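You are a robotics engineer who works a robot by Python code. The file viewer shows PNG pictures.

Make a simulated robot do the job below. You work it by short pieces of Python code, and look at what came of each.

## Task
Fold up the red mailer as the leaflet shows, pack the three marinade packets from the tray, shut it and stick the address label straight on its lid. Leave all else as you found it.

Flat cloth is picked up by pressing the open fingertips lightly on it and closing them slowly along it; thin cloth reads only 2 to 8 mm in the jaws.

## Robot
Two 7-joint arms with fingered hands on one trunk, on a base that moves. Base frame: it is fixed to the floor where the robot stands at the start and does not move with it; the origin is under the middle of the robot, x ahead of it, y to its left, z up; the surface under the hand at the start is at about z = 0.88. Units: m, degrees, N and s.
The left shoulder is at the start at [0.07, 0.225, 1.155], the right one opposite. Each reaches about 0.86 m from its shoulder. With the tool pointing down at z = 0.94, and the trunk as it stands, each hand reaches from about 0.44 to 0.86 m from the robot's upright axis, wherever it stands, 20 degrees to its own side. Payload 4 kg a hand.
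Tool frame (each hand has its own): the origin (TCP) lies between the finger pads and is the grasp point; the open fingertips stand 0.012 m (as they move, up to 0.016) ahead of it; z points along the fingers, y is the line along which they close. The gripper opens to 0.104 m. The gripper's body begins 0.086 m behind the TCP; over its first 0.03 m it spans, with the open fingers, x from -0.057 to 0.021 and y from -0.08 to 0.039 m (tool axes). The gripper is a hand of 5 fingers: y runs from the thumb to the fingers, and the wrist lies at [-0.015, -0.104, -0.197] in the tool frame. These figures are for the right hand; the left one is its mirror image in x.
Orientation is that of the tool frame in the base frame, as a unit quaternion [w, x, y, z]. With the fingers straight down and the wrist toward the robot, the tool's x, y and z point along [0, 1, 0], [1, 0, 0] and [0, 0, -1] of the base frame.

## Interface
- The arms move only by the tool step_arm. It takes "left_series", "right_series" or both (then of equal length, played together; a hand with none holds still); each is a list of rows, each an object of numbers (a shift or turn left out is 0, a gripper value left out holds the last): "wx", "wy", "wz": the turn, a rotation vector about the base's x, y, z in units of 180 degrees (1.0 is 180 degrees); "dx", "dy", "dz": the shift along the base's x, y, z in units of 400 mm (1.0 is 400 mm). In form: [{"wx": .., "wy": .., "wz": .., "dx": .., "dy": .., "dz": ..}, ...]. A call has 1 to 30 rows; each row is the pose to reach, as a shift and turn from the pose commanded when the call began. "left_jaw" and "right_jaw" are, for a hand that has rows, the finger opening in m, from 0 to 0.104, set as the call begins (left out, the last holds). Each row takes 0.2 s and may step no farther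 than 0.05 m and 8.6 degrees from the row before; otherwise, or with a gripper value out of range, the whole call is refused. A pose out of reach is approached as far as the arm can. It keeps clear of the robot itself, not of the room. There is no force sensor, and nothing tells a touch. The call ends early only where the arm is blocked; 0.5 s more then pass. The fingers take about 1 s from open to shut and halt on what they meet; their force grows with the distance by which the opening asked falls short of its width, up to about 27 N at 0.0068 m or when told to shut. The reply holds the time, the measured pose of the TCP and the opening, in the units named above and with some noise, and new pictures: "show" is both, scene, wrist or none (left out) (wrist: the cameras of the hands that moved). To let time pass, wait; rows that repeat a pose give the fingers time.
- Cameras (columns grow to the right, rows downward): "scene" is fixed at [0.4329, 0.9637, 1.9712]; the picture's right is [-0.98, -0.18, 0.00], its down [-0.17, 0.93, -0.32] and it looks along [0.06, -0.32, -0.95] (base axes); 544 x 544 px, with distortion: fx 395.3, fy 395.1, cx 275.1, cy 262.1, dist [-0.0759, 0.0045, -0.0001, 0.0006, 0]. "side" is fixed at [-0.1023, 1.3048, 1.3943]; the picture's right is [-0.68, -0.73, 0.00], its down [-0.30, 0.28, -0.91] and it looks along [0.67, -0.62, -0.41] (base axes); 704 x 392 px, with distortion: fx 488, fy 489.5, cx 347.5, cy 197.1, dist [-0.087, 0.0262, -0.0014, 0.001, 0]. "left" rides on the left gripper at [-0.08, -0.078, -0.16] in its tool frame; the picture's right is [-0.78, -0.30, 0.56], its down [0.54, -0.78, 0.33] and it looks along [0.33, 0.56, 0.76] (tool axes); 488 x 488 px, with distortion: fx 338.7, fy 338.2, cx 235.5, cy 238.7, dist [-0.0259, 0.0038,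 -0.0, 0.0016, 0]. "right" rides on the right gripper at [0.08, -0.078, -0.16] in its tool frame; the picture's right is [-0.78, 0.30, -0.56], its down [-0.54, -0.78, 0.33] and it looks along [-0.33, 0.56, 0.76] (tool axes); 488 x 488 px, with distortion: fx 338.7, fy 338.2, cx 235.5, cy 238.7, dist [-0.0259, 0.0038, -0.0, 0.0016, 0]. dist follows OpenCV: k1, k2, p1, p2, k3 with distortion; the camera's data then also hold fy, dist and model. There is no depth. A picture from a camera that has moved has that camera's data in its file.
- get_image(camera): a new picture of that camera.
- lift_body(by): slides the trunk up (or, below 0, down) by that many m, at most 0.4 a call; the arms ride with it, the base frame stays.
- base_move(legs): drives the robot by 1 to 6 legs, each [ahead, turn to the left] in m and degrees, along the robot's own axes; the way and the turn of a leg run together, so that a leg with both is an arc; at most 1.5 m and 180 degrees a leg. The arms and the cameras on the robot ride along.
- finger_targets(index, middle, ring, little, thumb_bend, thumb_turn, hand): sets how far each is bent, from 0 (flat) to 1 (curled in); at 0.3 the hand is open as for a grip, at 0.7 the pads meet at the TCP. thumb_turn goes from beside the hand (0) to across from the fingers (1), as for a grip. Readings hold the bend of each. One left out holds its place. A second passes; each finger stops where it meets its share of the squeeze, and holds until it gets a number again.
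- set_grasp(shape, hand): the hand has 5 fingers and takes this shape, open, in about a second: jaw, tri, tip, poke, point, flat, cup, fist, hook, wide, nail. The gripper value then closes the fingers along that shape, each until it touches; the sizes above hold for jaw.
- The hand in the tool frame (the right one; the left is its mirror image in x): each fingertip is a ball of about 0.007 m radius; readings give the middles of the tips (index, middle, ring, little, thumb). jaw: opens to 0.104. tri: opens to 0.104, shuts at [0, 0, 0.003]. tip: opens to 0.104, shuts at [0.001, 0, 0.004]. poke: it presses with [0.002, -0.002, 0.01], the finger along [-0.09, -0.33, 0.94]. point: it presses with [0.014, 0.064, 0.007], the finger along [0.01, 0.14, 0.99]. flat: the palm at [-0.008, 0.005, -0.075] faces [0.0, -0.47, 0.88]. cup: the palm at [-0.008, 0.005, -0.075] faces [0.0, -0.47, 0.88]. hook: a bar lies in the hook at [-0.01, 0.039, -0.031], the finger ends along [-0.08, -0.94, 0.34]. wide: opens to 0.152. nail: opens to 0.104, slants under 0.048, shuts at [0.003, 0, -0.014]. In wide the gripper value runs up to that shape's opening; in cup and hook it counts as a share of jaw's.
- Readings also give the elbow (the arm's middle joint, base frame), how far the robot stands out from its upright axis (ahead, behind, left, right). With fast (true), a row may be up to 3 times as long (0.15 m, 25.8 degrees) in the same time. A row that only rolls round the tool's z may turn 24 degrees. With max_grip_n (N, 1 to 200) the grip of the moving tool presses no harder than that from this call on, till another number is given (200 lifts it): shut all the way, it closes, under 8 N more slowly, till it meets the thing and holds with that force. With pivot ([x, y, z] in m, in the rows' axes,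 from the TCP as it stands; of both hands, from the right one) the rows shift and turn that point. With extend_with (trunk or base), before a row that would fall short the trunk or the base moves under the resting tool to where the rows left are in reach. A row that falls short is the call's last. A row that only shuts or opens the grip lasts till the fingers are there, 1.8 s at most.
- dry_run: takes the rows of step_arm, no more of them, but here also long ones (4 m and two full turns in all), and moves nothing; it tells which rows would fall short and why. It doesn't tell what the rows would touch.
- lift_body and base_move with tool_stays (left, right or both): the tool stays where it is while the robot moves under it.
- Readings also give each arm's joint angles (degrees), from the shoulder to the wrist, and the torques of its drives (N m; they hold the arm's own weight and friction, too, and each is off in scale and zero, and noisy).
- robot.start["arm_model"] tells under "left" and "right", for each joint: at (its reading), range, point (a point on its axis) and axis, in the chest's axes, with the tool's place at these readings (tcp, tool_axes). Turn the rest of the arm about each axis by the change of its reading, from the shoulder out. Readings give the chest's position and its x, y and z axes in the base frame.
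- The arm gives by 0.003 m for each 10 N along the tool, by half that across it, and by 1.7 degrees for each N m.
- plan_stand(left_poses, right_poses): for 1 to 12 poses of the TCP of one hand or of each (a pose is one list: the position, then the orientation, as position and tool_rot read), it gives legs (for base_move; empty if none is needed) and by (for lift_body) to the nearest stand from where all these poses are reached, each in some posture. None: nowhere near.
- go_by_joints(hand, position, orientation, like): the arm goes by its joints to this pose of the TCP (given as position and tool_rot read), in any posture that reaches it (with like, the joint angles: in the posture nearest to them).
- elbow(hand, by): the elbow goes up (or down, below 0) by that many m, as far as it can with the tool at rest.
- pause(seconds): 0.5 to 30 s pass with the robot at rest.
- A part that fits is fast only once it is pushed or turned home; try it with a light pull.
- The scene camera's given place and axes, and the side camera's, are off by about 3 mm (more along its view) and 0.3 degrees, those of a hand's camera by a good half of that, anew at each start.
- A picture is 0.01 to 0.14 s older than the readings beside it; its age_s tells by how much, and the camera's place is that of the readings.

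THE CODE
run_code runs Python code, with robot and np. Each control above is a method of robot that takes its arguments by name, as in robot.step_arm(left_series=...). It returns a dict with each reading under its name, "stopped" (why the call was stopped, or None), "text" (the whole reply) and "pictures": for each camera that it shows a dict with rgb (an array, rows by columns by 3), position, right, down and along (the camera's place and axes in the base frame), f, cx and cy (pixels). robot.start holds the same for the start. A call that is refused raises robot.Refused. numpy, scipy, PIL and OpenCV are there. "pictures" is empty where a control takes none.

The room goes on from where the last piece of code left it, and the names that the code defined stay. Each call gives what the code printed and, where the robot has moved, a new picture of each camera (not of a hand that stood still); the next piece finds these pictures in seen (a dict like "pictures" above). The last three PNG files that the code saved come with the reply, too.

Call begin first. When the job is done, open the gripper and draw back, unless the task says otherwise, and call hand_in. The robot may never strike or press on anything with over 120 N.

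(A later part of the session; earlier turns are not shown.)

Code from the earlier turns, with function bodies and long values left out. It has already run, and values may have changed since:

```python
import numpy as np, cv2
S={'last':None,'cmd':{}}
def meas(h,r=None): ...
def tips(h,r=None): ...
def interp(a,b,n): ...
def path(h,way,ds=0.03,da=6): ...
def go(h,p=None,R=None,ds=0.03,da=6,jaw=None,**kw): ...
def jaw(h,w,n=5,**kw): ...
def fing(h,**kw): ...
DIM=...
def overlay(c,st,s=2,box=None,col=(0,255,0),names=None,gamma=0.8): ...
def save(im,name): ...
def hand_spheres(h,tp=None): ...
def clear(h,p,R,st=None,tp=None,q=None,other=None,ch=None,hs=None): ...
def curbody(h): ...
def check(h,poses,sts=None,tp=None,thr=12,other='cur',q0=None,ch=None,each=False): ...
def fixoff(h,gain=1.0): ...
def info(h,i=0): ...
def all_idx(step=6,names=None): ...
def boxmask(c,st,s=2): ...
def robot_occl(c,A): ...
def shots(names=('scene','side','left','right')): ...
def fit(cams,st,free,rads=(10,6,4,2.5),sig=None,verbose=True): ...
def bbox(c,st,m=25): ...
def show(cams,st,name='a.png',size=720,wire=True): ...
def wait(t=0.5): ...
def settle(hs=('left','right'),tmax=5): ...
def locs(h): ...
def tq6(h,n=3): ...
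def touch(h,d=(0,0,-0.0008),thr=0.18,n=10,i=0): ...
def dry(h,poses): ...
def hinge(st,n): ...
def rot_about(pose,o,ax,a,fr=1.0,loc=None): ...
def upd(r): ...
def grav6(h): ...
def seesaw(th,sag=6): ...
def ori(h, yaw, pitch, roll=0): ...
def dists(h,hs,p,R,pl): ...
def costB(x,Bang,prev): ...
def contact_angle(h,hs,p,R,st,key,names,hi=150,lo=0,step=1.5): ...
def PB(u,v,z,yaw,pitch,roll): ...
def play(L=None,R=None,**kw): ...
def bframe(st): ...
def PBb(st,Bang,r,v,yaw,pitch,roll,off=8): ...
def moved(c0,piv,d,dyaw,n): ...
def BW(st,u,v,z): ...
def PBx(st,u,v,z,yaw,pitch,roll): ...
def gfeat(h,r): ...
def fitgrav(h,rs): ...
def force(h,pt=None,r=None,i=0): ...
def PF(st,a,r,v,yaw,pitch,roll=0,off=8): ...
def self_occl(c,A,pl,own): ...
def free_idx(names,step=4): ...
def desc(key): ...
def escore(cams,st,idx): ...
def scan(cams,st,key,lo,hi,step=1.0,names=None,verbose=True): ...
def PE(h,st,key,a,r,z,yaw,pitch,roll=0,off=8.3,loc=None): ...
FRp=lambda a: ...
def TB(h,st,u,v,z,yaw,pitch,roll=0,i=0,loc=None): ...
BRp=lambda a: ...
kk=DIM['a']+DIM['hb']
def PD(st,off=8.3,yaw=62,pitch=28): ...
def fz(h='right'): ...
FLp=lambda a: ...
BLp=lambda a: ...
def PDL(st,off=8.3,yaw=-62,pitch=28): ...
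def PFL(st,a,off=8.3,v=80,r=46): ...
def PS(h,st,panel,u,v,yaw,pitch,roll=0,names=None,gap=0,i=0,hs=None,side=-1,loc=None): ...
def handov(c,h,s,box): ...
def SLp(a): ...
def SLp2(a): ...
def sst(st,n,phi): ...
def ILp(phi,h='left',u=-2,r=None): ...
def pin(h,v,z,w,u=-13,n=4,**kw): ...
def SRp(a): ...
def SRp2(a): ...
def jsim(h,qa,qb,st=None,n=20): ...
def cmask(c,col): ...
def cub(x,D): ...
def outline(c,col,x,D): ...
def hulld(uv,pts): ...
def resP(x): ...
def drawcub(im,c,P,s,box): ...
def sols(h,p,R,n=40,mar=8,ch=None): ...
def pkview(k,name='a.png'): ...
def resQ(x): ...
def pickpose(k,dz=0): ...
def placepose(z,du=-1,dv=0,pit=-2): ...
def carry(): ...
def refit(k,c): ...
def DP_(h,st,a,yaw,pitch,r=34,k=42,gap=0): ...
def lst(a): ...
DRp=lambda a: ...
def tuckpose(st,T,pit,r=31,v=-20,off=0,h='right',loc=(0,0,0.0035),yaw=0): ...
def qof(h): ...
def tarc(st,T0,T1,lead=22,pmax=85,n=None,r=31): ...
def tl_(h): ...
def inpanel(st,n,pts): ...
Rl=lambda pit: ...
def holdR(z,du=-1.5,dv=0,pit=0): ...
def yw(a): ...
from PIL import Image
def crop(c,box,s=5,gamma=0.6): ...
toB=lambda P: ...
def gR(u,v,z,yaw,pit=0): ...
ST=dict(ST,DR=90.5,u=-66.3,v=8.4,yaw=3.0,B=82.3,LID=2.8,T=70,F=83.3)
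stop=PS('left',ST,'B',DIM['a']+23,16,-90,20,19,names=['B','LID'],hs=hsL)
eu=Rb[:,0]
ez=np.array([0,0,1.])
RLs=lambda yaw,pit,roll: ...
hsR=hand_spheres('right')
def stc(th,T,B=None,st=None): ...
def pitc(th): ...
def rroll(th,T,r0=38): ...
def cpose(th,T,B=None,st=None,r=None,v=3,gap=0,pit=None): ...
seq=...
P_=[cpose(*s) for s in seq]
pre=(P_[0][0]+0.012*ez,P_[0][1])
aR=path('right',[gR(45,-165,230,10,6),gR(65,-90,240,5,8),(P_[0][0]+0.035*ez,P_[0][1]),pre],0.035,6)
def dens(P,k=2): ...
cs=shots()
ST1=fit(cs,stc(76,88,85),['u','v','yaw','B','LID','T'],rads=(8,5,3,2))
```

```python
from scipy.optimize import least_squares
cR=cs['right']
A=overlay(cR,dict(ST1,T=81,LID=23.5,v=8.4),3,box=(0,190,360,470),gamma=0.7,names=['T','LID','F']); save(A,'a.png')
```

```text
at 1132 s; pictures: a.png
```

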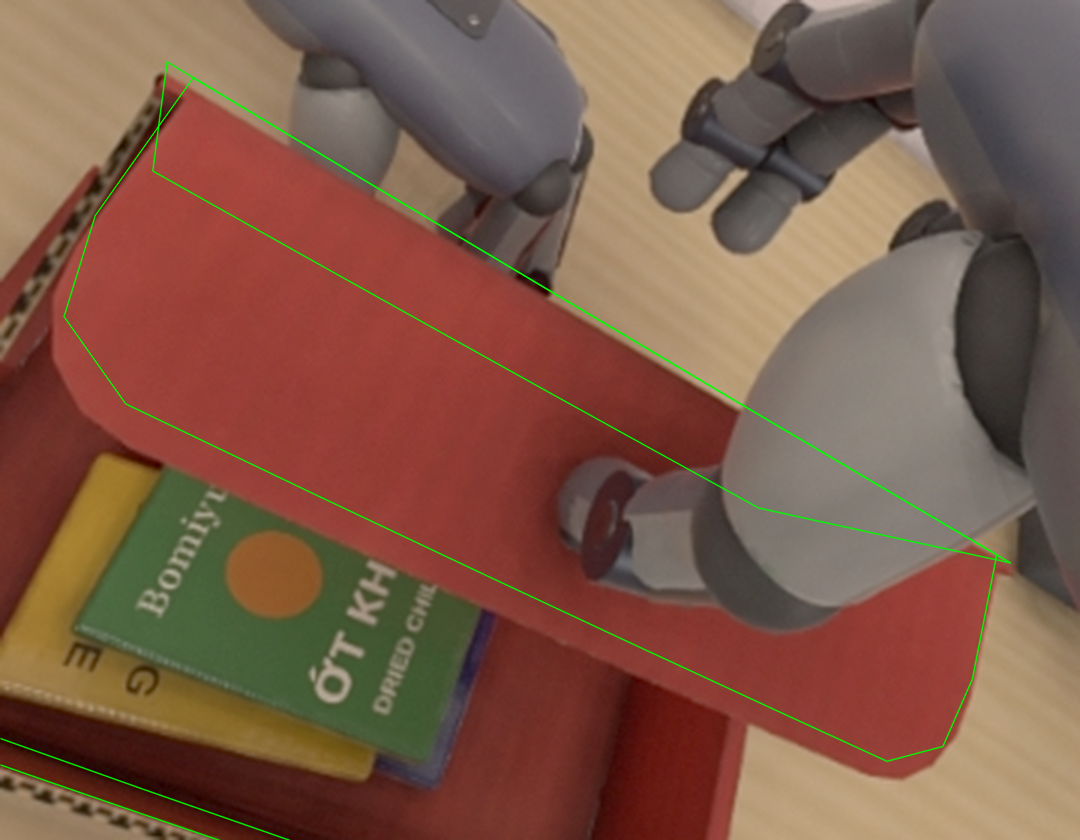

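```python
pc=cpose(71.5,82,85,r=28.3); print(np.round((pc[0]-S['cmd']['right'][0])*1000,1),np.round((pc[0]-meas('right')[0])*1000,1))
r0=38-(rroll(71.5,82)-28.3); print(r0)
seq2=[(67,86),(62,89),(57,91),(52,93),(47,95),(42,96)]
P2=[cpose(th,T,85,r=rroll(th,T,r0),gap=-1) for th,T in seq2]
_=check('right',P2,[stc(th,T,85) for th,T in seq2],thr=25)
play(R=dens(P2,2)); info('right',4); info('left')
cs=shots(); ST1=fit(cs,stc(42,93,85),['u','v','yaw','B','LID','T'],rads=(8,5,3,2)); show(cs,ST1)
print('theta',180-ST1['B']-ST1['LID'],np.round(inpanel(ST1,'T',tips('right')[[4]])-[kk+DIM['lid'],0,0],1))
```

```text
[-2.   0.6  1.1] [ 0.1 -0.   0.3]
32.63714319120591
right ik 0.0 q [  85   15 -105  128   33  -98  112] {'LID': (16.5, 'tT', 5), 'T': (-0.8, 'tT', 0)}
right p [-73.9  11.9 127.9] err [-1.1  0.2 -0.5] ang [0.1 0.5 0.1] w 0.0498 q [  85   15 -105  128   34  -98  112]
right tip [-105.7   10.8  119.5] loc [  0.7 -32.8   3.3] err [-1.1  0.2 -0.5] tq [13.11 -2.21  4.73  2.1  -1.09 -0.6   0.22]
left tip [ 3.4 27.6 23.4] loc [-6.2  2.9  3.7] err [ 0.5 -0.1  0.4] tq [19.74  2.02  3.24  2.23  1.22 -0.41  0.01]
fit [(159, 0.63), (168, 0.73), (49, 0.21), (74, 0.95)] u=-62.8(0.2) v=10.4(0.3) yaw=1.9(0.1) B=86.8(0.3) LID=48.8(0.4) T=82.8(1.7)
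theta 44.39615455369247 [[30.3  1.8 -1.1]]
at 1135 s; pictures: scene, right, side, a.png
```

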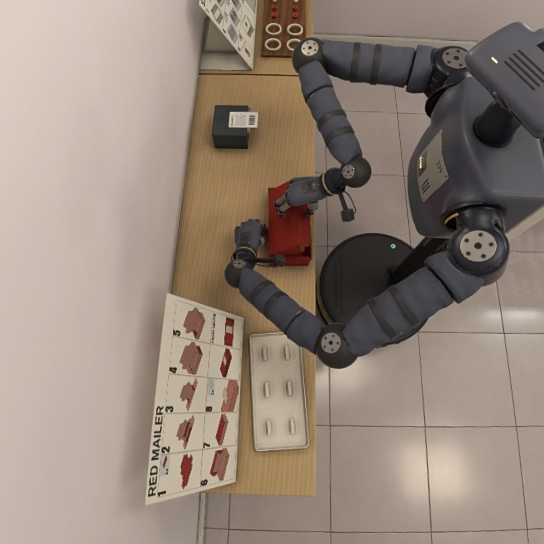

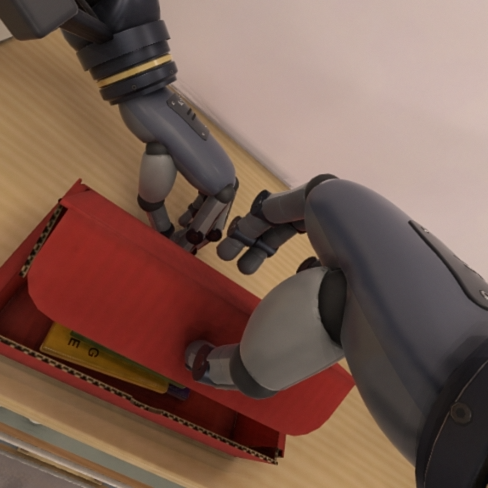

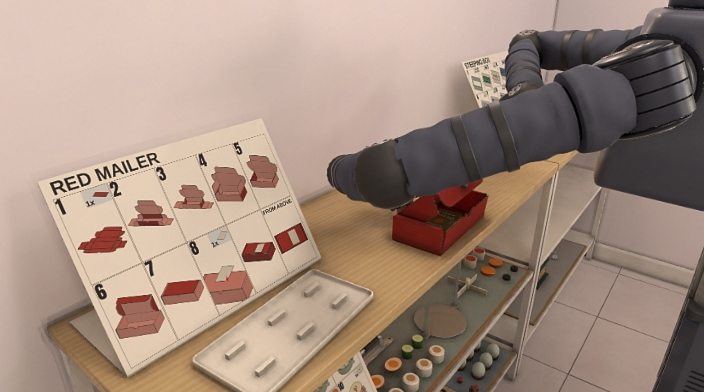

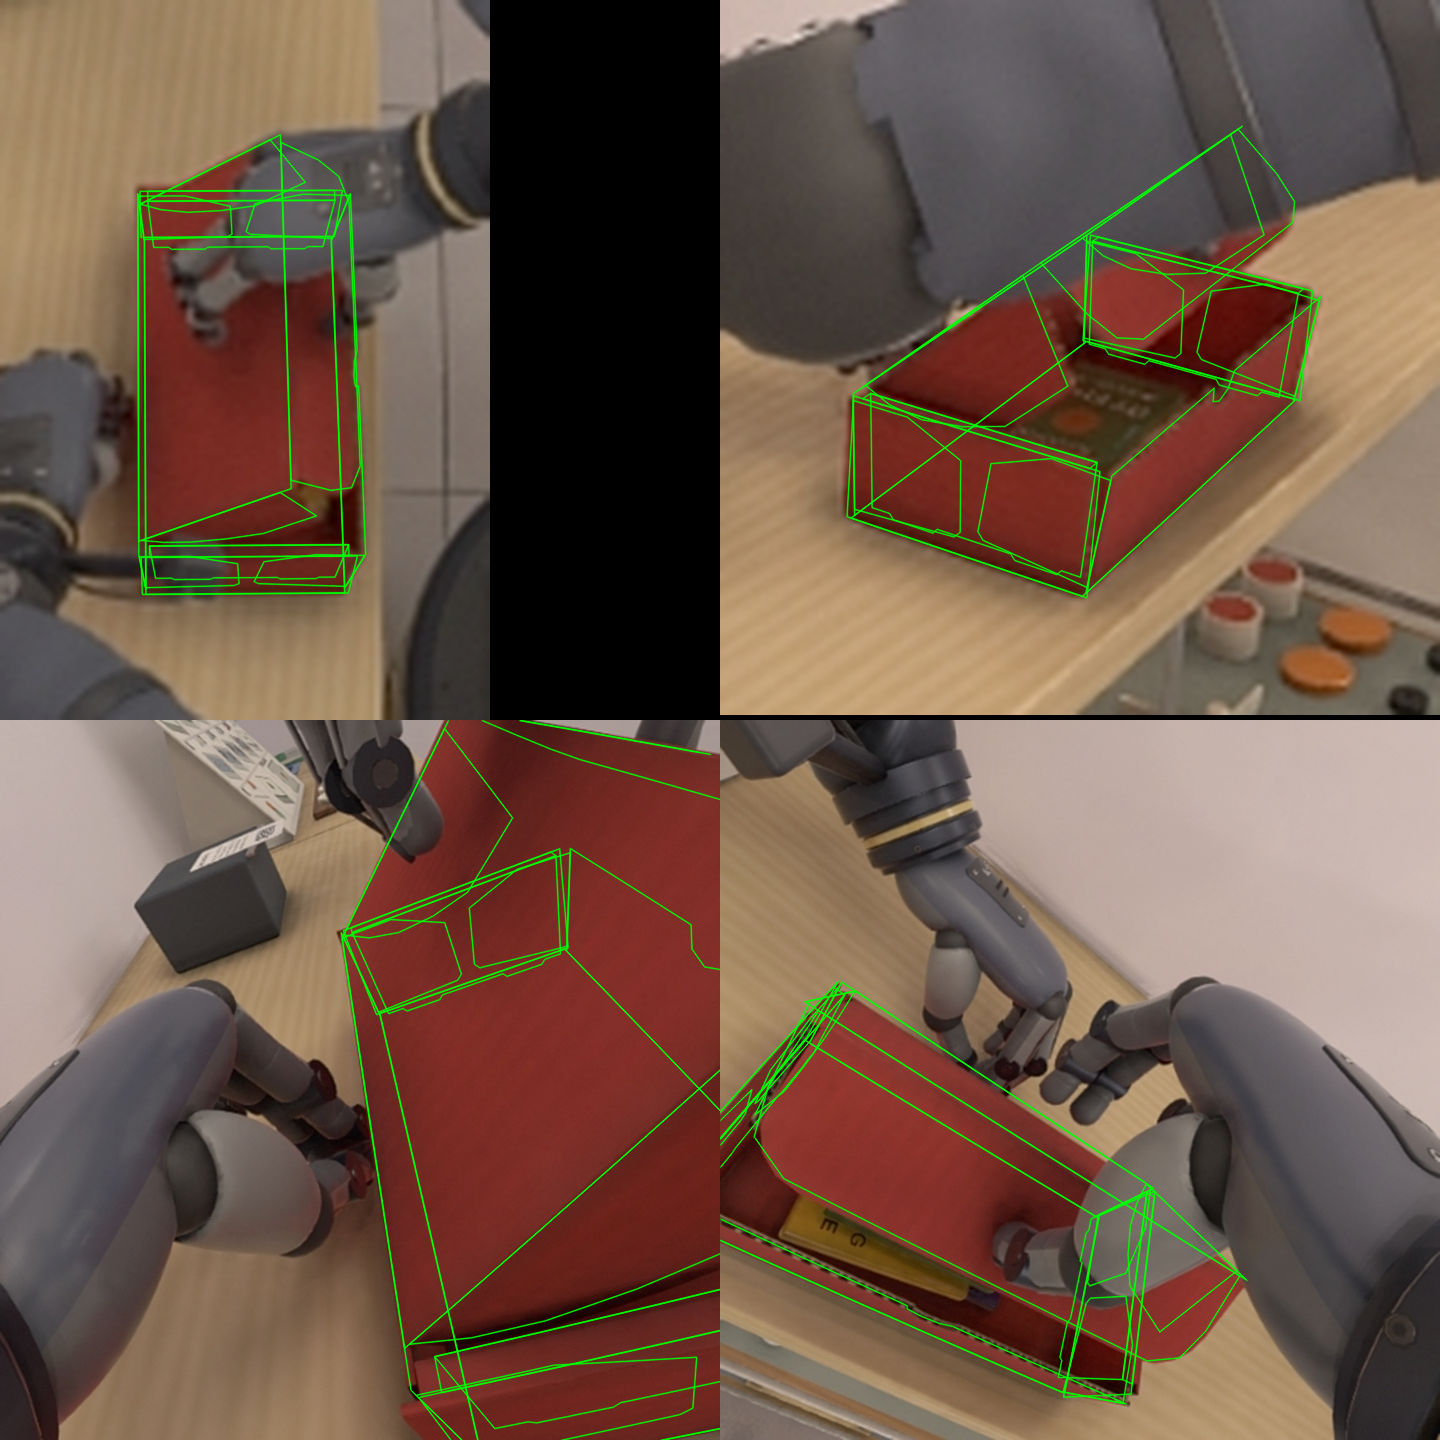

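```python
def two(st,name='a.png',rb=(0,160,380,488),sb=(385,170,500,260),names=['T','LID','F','DL']):
    A=overlay(cs['right'],st,3,box=rb,gamma=0.7,names=names); B_=overlay(cs['side'],st,8,box=sb,gamma=0.7,names=names)
    A=A if isinstance(A,Image.Image) else Image.fromarray(A); B_=B_ if isinstance(B_,Image.Image) else Image.fromarray(B_)
    im=Image.new('RGB',(A.width+B_.width,max(A.height,B_.height))); im.paste(A,(0,0)); im.paste(B_,(A.width,0)); im.save(name)
g=dict(ST1,v=8.6,B=87,LID=51,T=92,F=83.5,u=-63.3)
print(np.round(inpanel(g,'T',tips('right')[[4]])-[kk+DIM['lid'],0,0],1)); two(g)
```

```text
[[24.4  3.7 -6.3]]
at 1135 s; pictures: none, as the robot has not moved
```

View /tmp/a.png

```text
The path /tmp/a.png does not exist. Please provide a valid path.
```

```python
import os; print(os.getcwd(), os.listdir('.')[:20])
two(g,'b.png')
```

```text
/workdir/runs/start0 ['now.json', '.link', 'lib3.py', '.new', 'a.png', 'lib4.py', '.mark', 'c.png', '.shown', 'lib.py', 'lib2.py', 'printed.txt', 'lib5.py', 'pics', 'b.png']
at 1135 s; pictures: none, as the robot has not moved
```

```python
def two(st,name='a.png',rb=(0,160,380,488),sb=(385,170,500,260),names=['T','LID','F','DL']):
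    A=overlay(cs['right'],st,3,box=rb,gamma=0.7,names=names); B_=overlay(cs['side'],st,7,box=sb,gamma=0.7,names=names)
    A=A if isinstance(A,Image.Image) else Image.fromarray(A); B_=B_ if isinstance(B_,Image.Image) else Image.fromarray(B_)
    im=Image.new('RGB',(A.width+B_.width,max(A.height,B_.height))); im.paste(A,(0,0)); im.paste(B_,(A.width,0)); im.save(name); print(im.size)
two(g)
```

```text
(1945, 984)
at 1135 s; pictures: a.png
```

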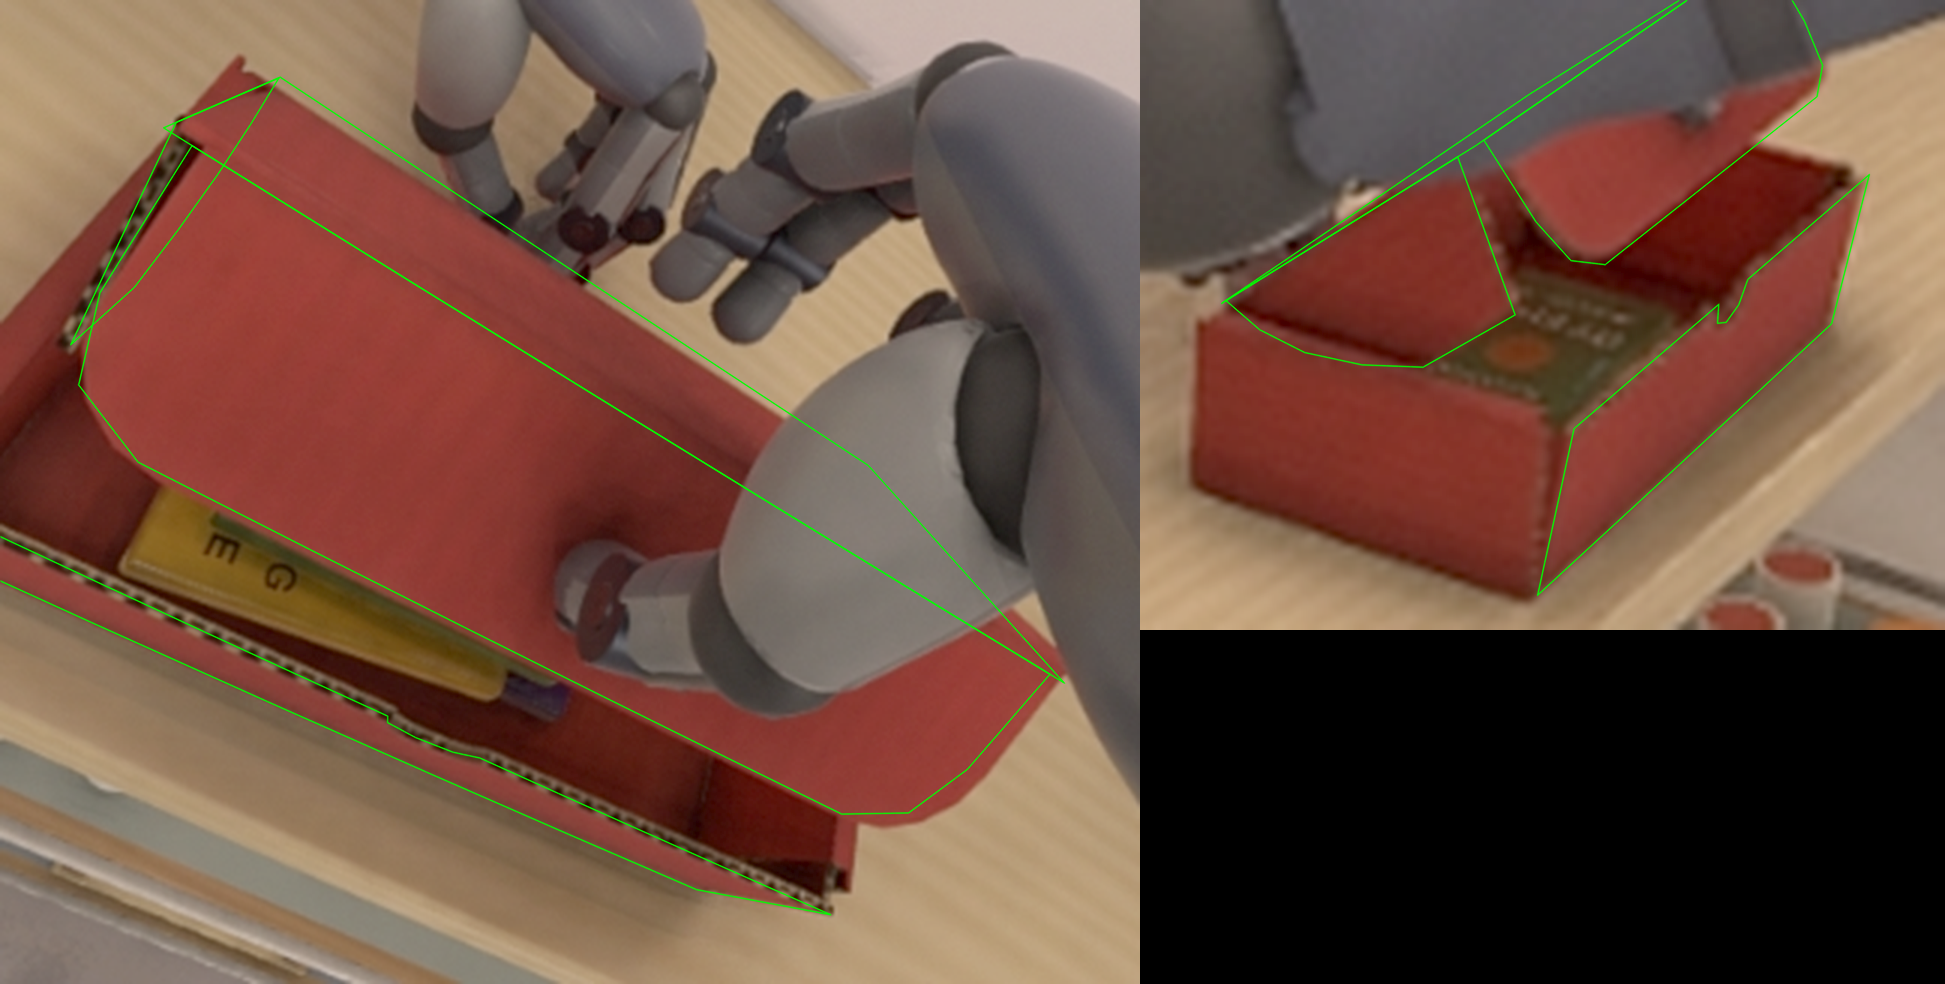

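```python
G=dict(g); r0=38-(rroll(42,92)-24.4)
off=S['cmd']['right'][0]-cpose(42,92,87,st=G,r=24.4)[0]; print(np.round(off*1000,1))
seq3=[(39,95),(36,98),(33,100),(30,101),(28,101)]
P3=[(lambda p:(p[0]+off,p[1]))(cpose(th,T,87,st=G,r=rroll(th,T,r0))) for th,T in seq3]
_=check('right',P3,[stc(th,T,87,G) for th,T in seq3],thr=25)
play(R=dens(P3,2)); info('right',4); info('left')
cs=shots(); g=stc(28,100,87,G); print(np.round(inpanel(g,'T',tips('right')[[4]])-[kk+DIM['lid'],0,0],1)); two(g)
```

```text
[ 2.1  1.2 -0.5]
right ik 0.0001 q [  82   11 -112  128   23 -104  119] {'LID': (13.4, 't3', 3), 'T': (-2.5, 'tT', 3)}
right p [-83.8  12.2 105.7] err [-2.3  0.8  0.8] ang [0.3 0.4 0.3] w 0.0488 q [  82   11 -112  128   22 -104  118]
right tip [-114.    11.4   94.3] loc [  0.3 -32.2   2.8] err [-2.3  0.8  0.8] tq [12.93 -1.4   4.17  2.28 -1.36 -1.03  0.25]
left tip [ 3.3 27.6 23.3] loc [-6.2  2.9  3.7] err [ 0.4 -0.1  0.3] tq [19.02  2.01  3.13  2.53  1.24 -0.48 -0.01]
[[21.3  4.5 -7.3]]
(1945, 984)
at 1138 s; pictures: scene, right, side, a.png
```

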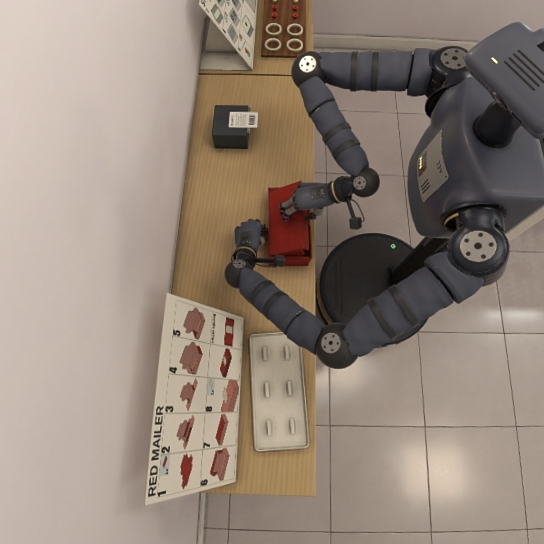

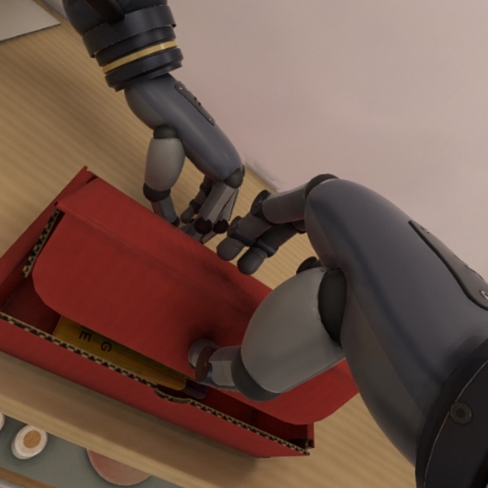

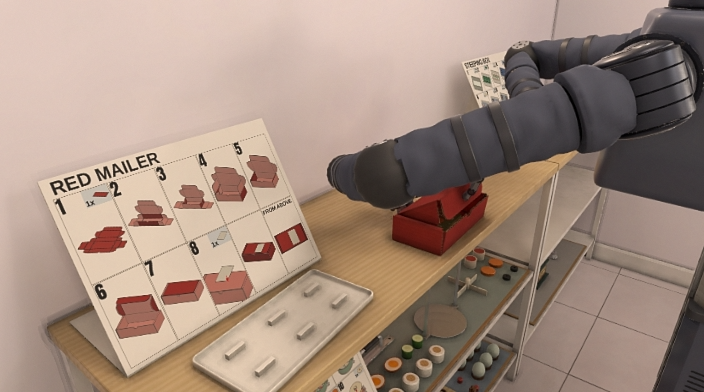

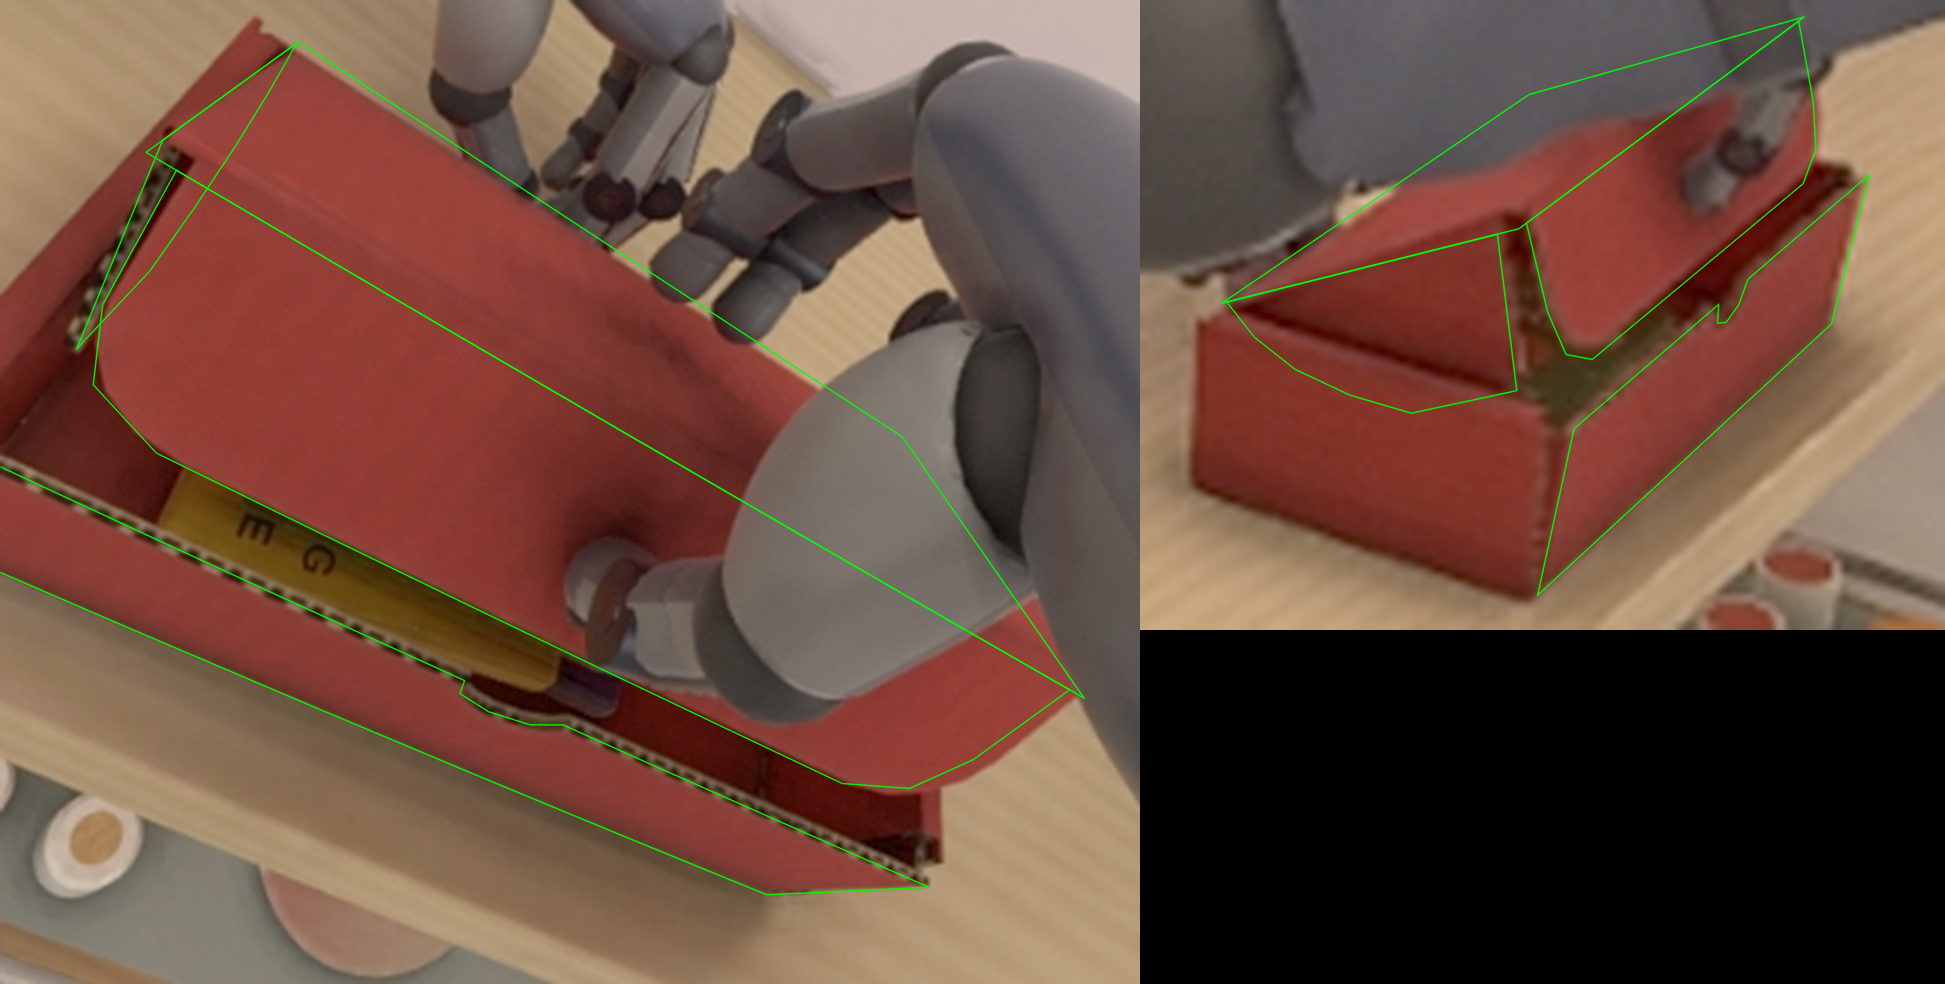

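```python
seq4=[(25.5,101),(23,101),(20.5,100)]
P4=[(lambda p:(p[0]+off,p[1]))(cpose(th,T,87,st=G,r=rroll(th,T,r0))) for th,T in seq4]
_=check('right',P4,[stc(th,T,87,G) for th,T in seq4],thr=25); dry('right',P4)
play(R=dens(P4,2)); info('right',4); info('left')
cs=shots(); g=stc(21.5,96,85,G); print(np.round(inpanel(g,'T',tips('right')[[4]])-[kk+DIM['lid'],0,0],1),np.round(inpanel(g,'LID',tips('right')[[0,1]])-[kk,0,0],1)); two(g)
```

```text
right ik 0.0 q [  80    8 -118  128   14 -109  122] {'F': (14.6, 'tT', 2), 'LID': (11.8, 'iT', 2), 'T': (-2.5, 'tT', 0)}
dry: every row is in reach
right fingertips at the last pose, as now bent (base frame): [[0.472, 0.496, 0.981], [0.476, 0.479, 0.981], [0.421, 0.453, 1.02], [0.419, 0.442, 1.026], [0.415, 0.478, 0.958]]
right p [-89.8  12.2  94.3] err [-2.6  0.6  1.2] ang [ 0.1  0.4 -0. ] w 0.0496 q [  79    8 -117  128   14 -110  122]
right tip [-119.1   11.9   79.1] loc [  0.6 -32.9   2.9] err [-2.6  0.6  1.2] tq [12.85 -1.75  3.89  2.63 -1.34 -1.02  0.25]
left tip [ 3.3 27.6 23.3] loc [-6.2  2.9  3.7] err [ 0.4 -0.1  0.3] tq [19.11  2.1   3.12  2.4   1.21 -0.43 -0.06]
[[25.1  5.2 -9. ]] [[ 68.6  12.7 -17.8]
 [ 68.9  -4.3 -18.8]]
(1945, 984)
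at 1139 s; pictures: scene, right, side, a.png
```

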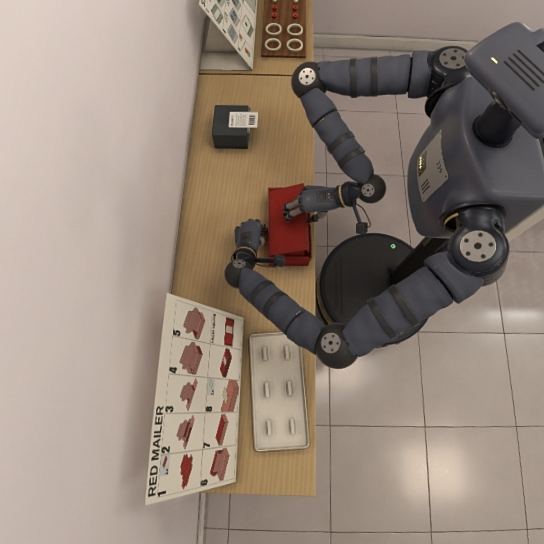

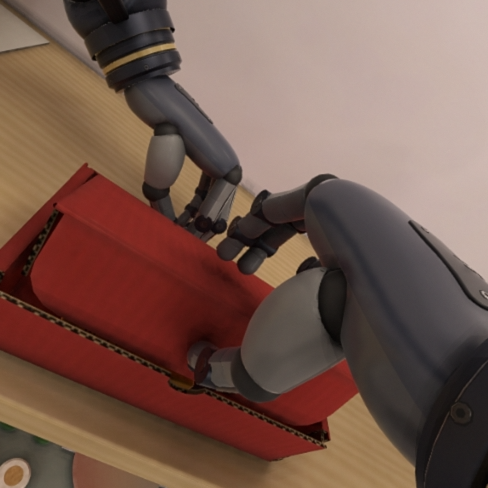

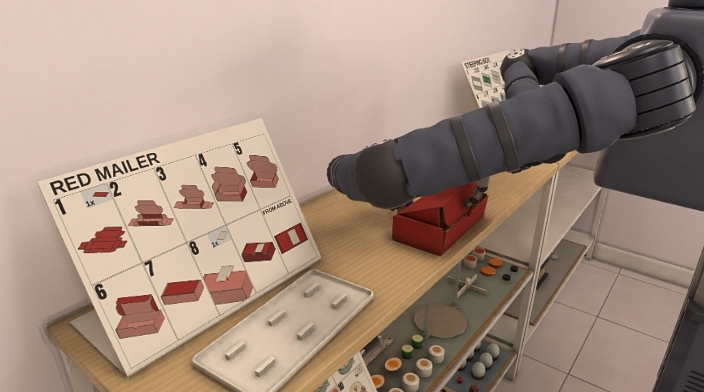

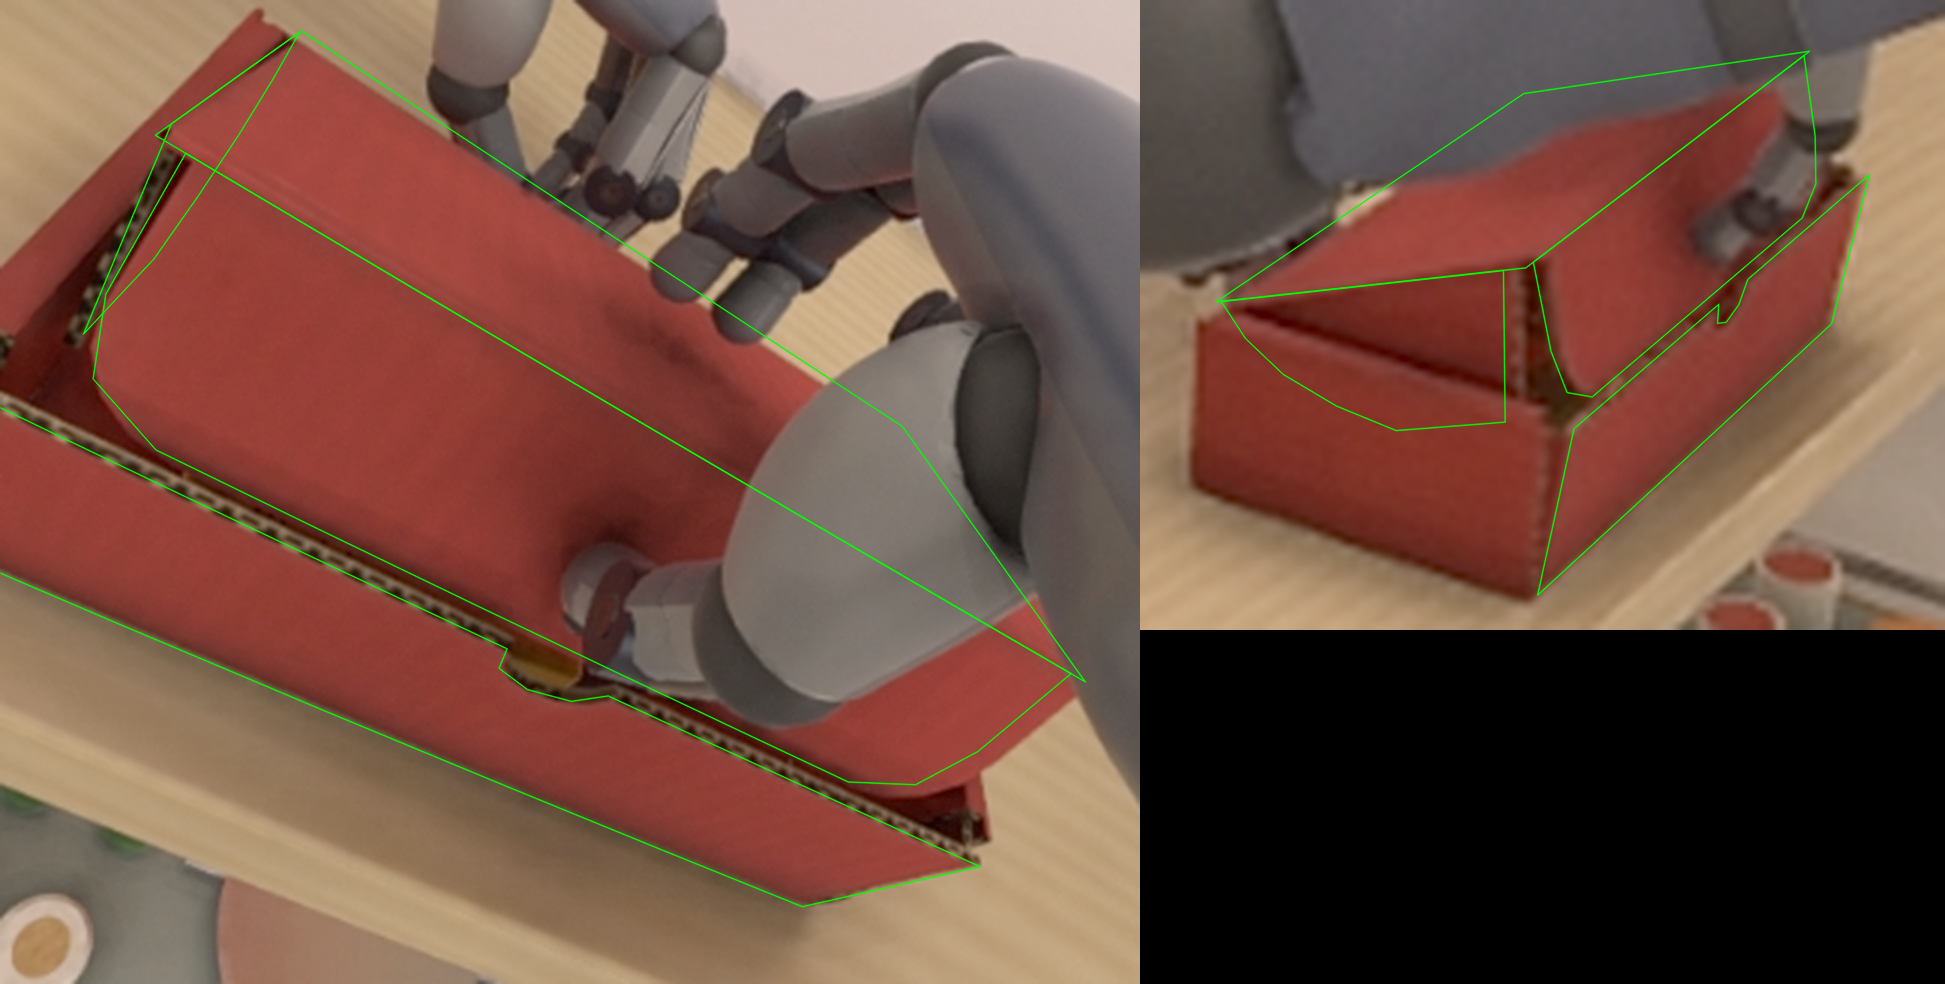

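```python
seq5=[(19,99.5,22),(17,99,20.5),(15,98,19)]
P5=[(lambda p:(p[0]+off,p[1]))(cpose(th,T,87,st=G,r=rroll(th,T,r0),pit=pit)) for th,T,pit in seq5]
_=check('right',P5,[stc(th+1,T-4,85,G) for th,T,pit in seq5],thr=25); dry('right',P5)
play(R=dens(P5,2)); info('right',4); info('left')
cs=shots(); g=stc(16,94,85,G); print(np.round(inpanel(g,'T',tips('right')[[4]])-[kk+DIM['lid'],0,0],1),np.round(inpanel(g,'LID',tips('right')[[0,1]])-[kk,0,0],1)); two(g); print(S['last']['right_bend'])
```

```text
right ik 0.0001 q [  79   10 -117  127   16 -106  121] {'F': (5.5, 'tT', 2), 'LID': (2.4, 'iT', 2), 'T': (-1.8, 'tT', 0)}
dry: every row is in reach
right fingertips at the last pose, as now bent (base frame): [[0.471, 0.495, 0.966], [0.475, 0.479, 0.967], [0.423, 0.453, 1.01], [0.422, 0.442, 1.016], [0.413, 0.477, 0.946]]
right p [-90.5  12.6  80.8] err [-2.5  1.4 -0. ] ang [0.  0.1 0.1] w 0.0496 q [  79    9 -117  127   16 -106  122]
right tip [-120.7   12.2   67.4] loc [  0.6 -32.9   2.9] err [-2.5  1.4 -0. ] tq [12.87 -1.22  4.42  3.07 -1.28 -0.9   0.21]
left tip [ 3.3 27.5 23.3] loc [-6.2  2.9  3.7] err [ 0.4 -0.2  0.3] tq [19.05  2.17  3.03  2.42  1.23 -0.44 -0.04]
[[25.8  5.5 -8.4]] [[ 62.6  13.2  -9.4]
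 [ 62.7  -3.8 -10.4]]
(1945, 984)
[0.51, 0.51, 0.95, 0.96, 0.52, 1.0]
at 1141 s; pictures: scene, right, side, a.png
```

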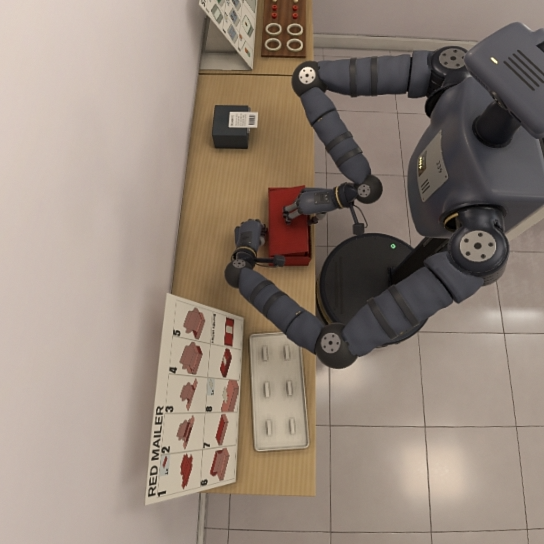

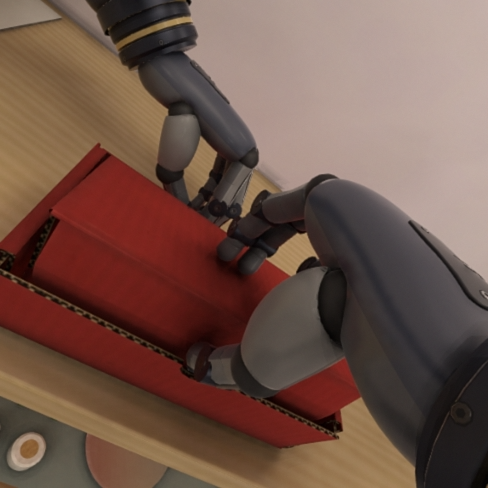

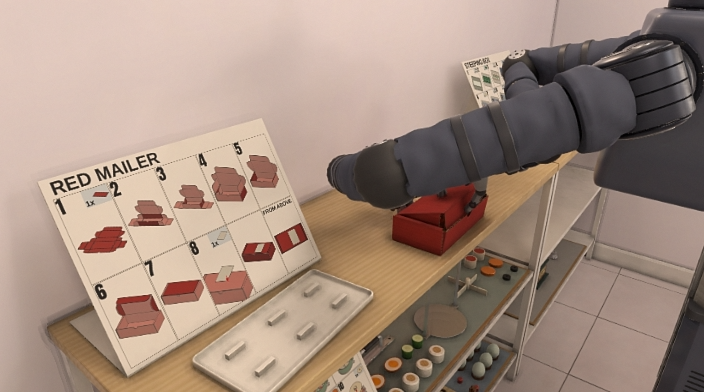

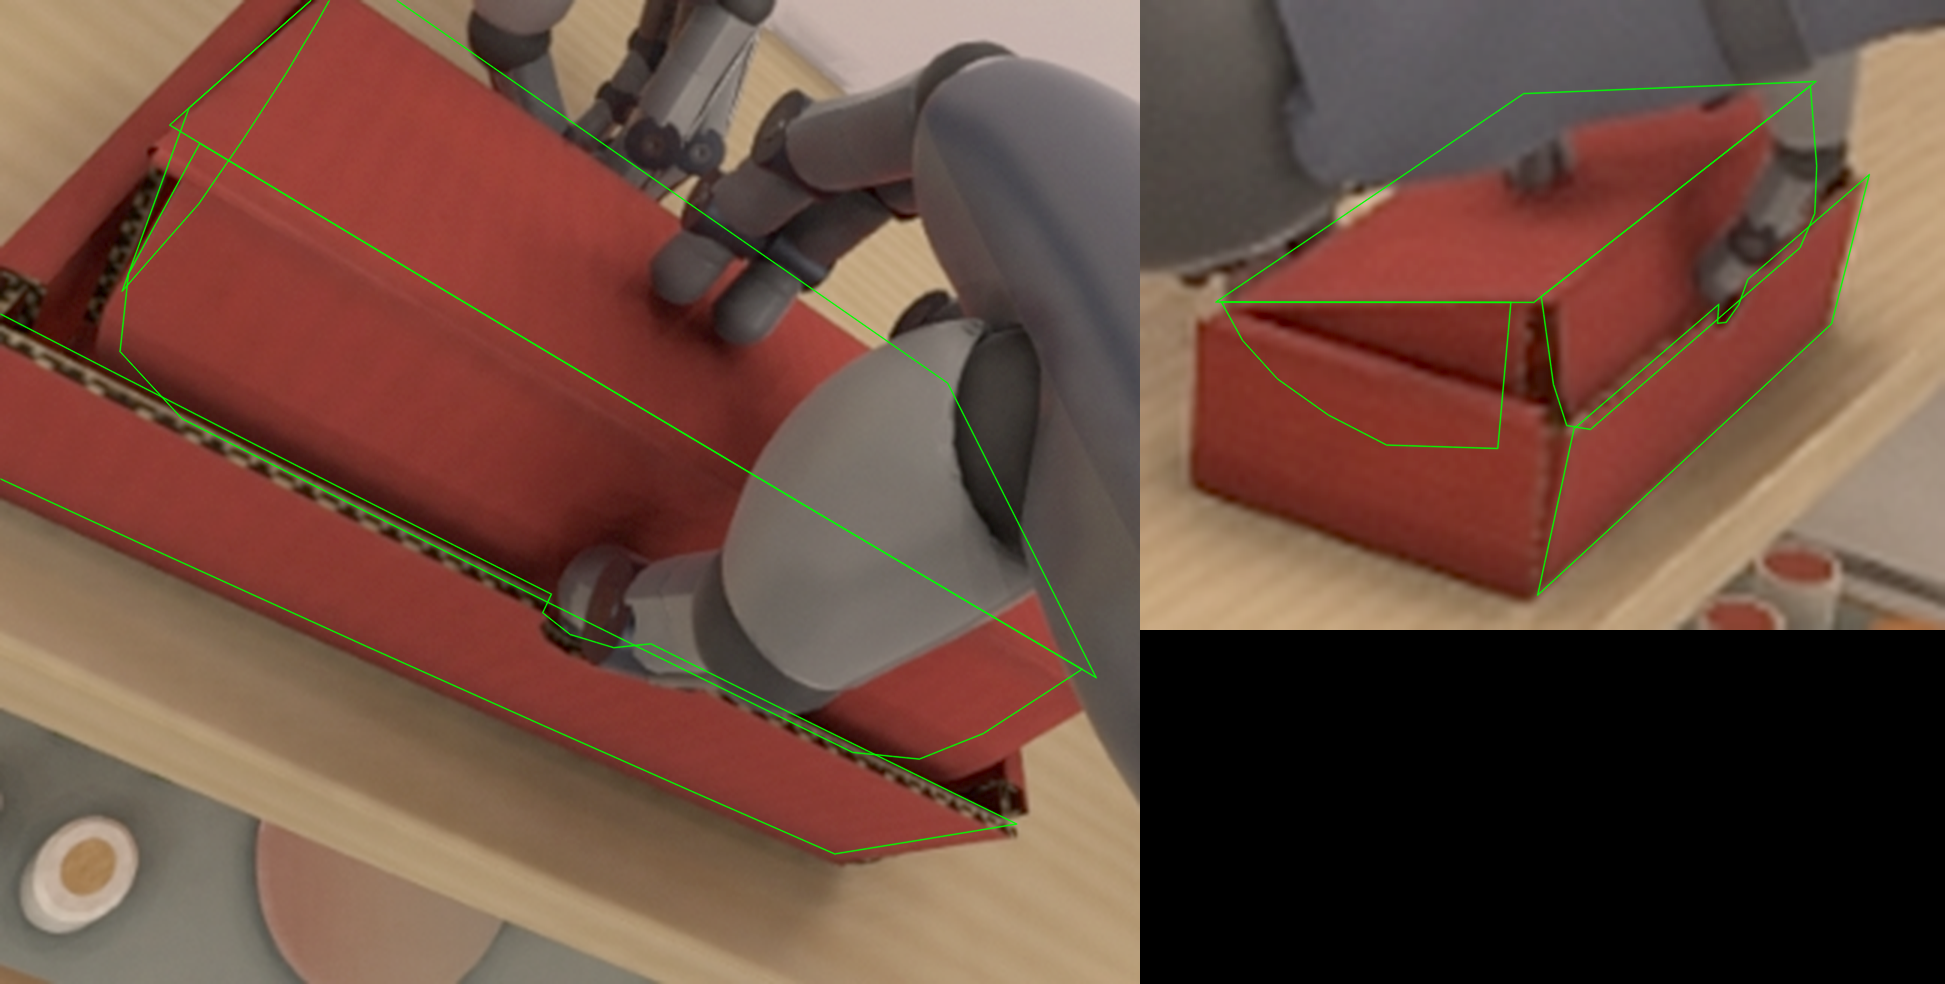

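```python
fing('right',thumb_bend=0.36); print(S['last']['right_bend']); info('right',4); info('right',0)
cs=shots(); g=stc(16,88,86,G); two(g)
```

```text
[0.51, 0.5, 0.95, 0.96, 0.34, 1.0]
right tip [-137.7    5.    59.5] loc [ -4.6 -54.2   3. ] err [ 0.4 -0.1 -0.7] tq [12.91 -2.39  4.55  3.62 -1.13 -0.62  0.23]
right tip [-56.9  20.3  86.5] loc [ 8.2 31.4  4.1] err [ 0.4 -0.1 -0.7] tq [12.91 -2.39  4.55  3.62 -1.13 -0.62  0.23]
(1945, 984)
at 1142 s; pictures: scene, right, side, a.png
```

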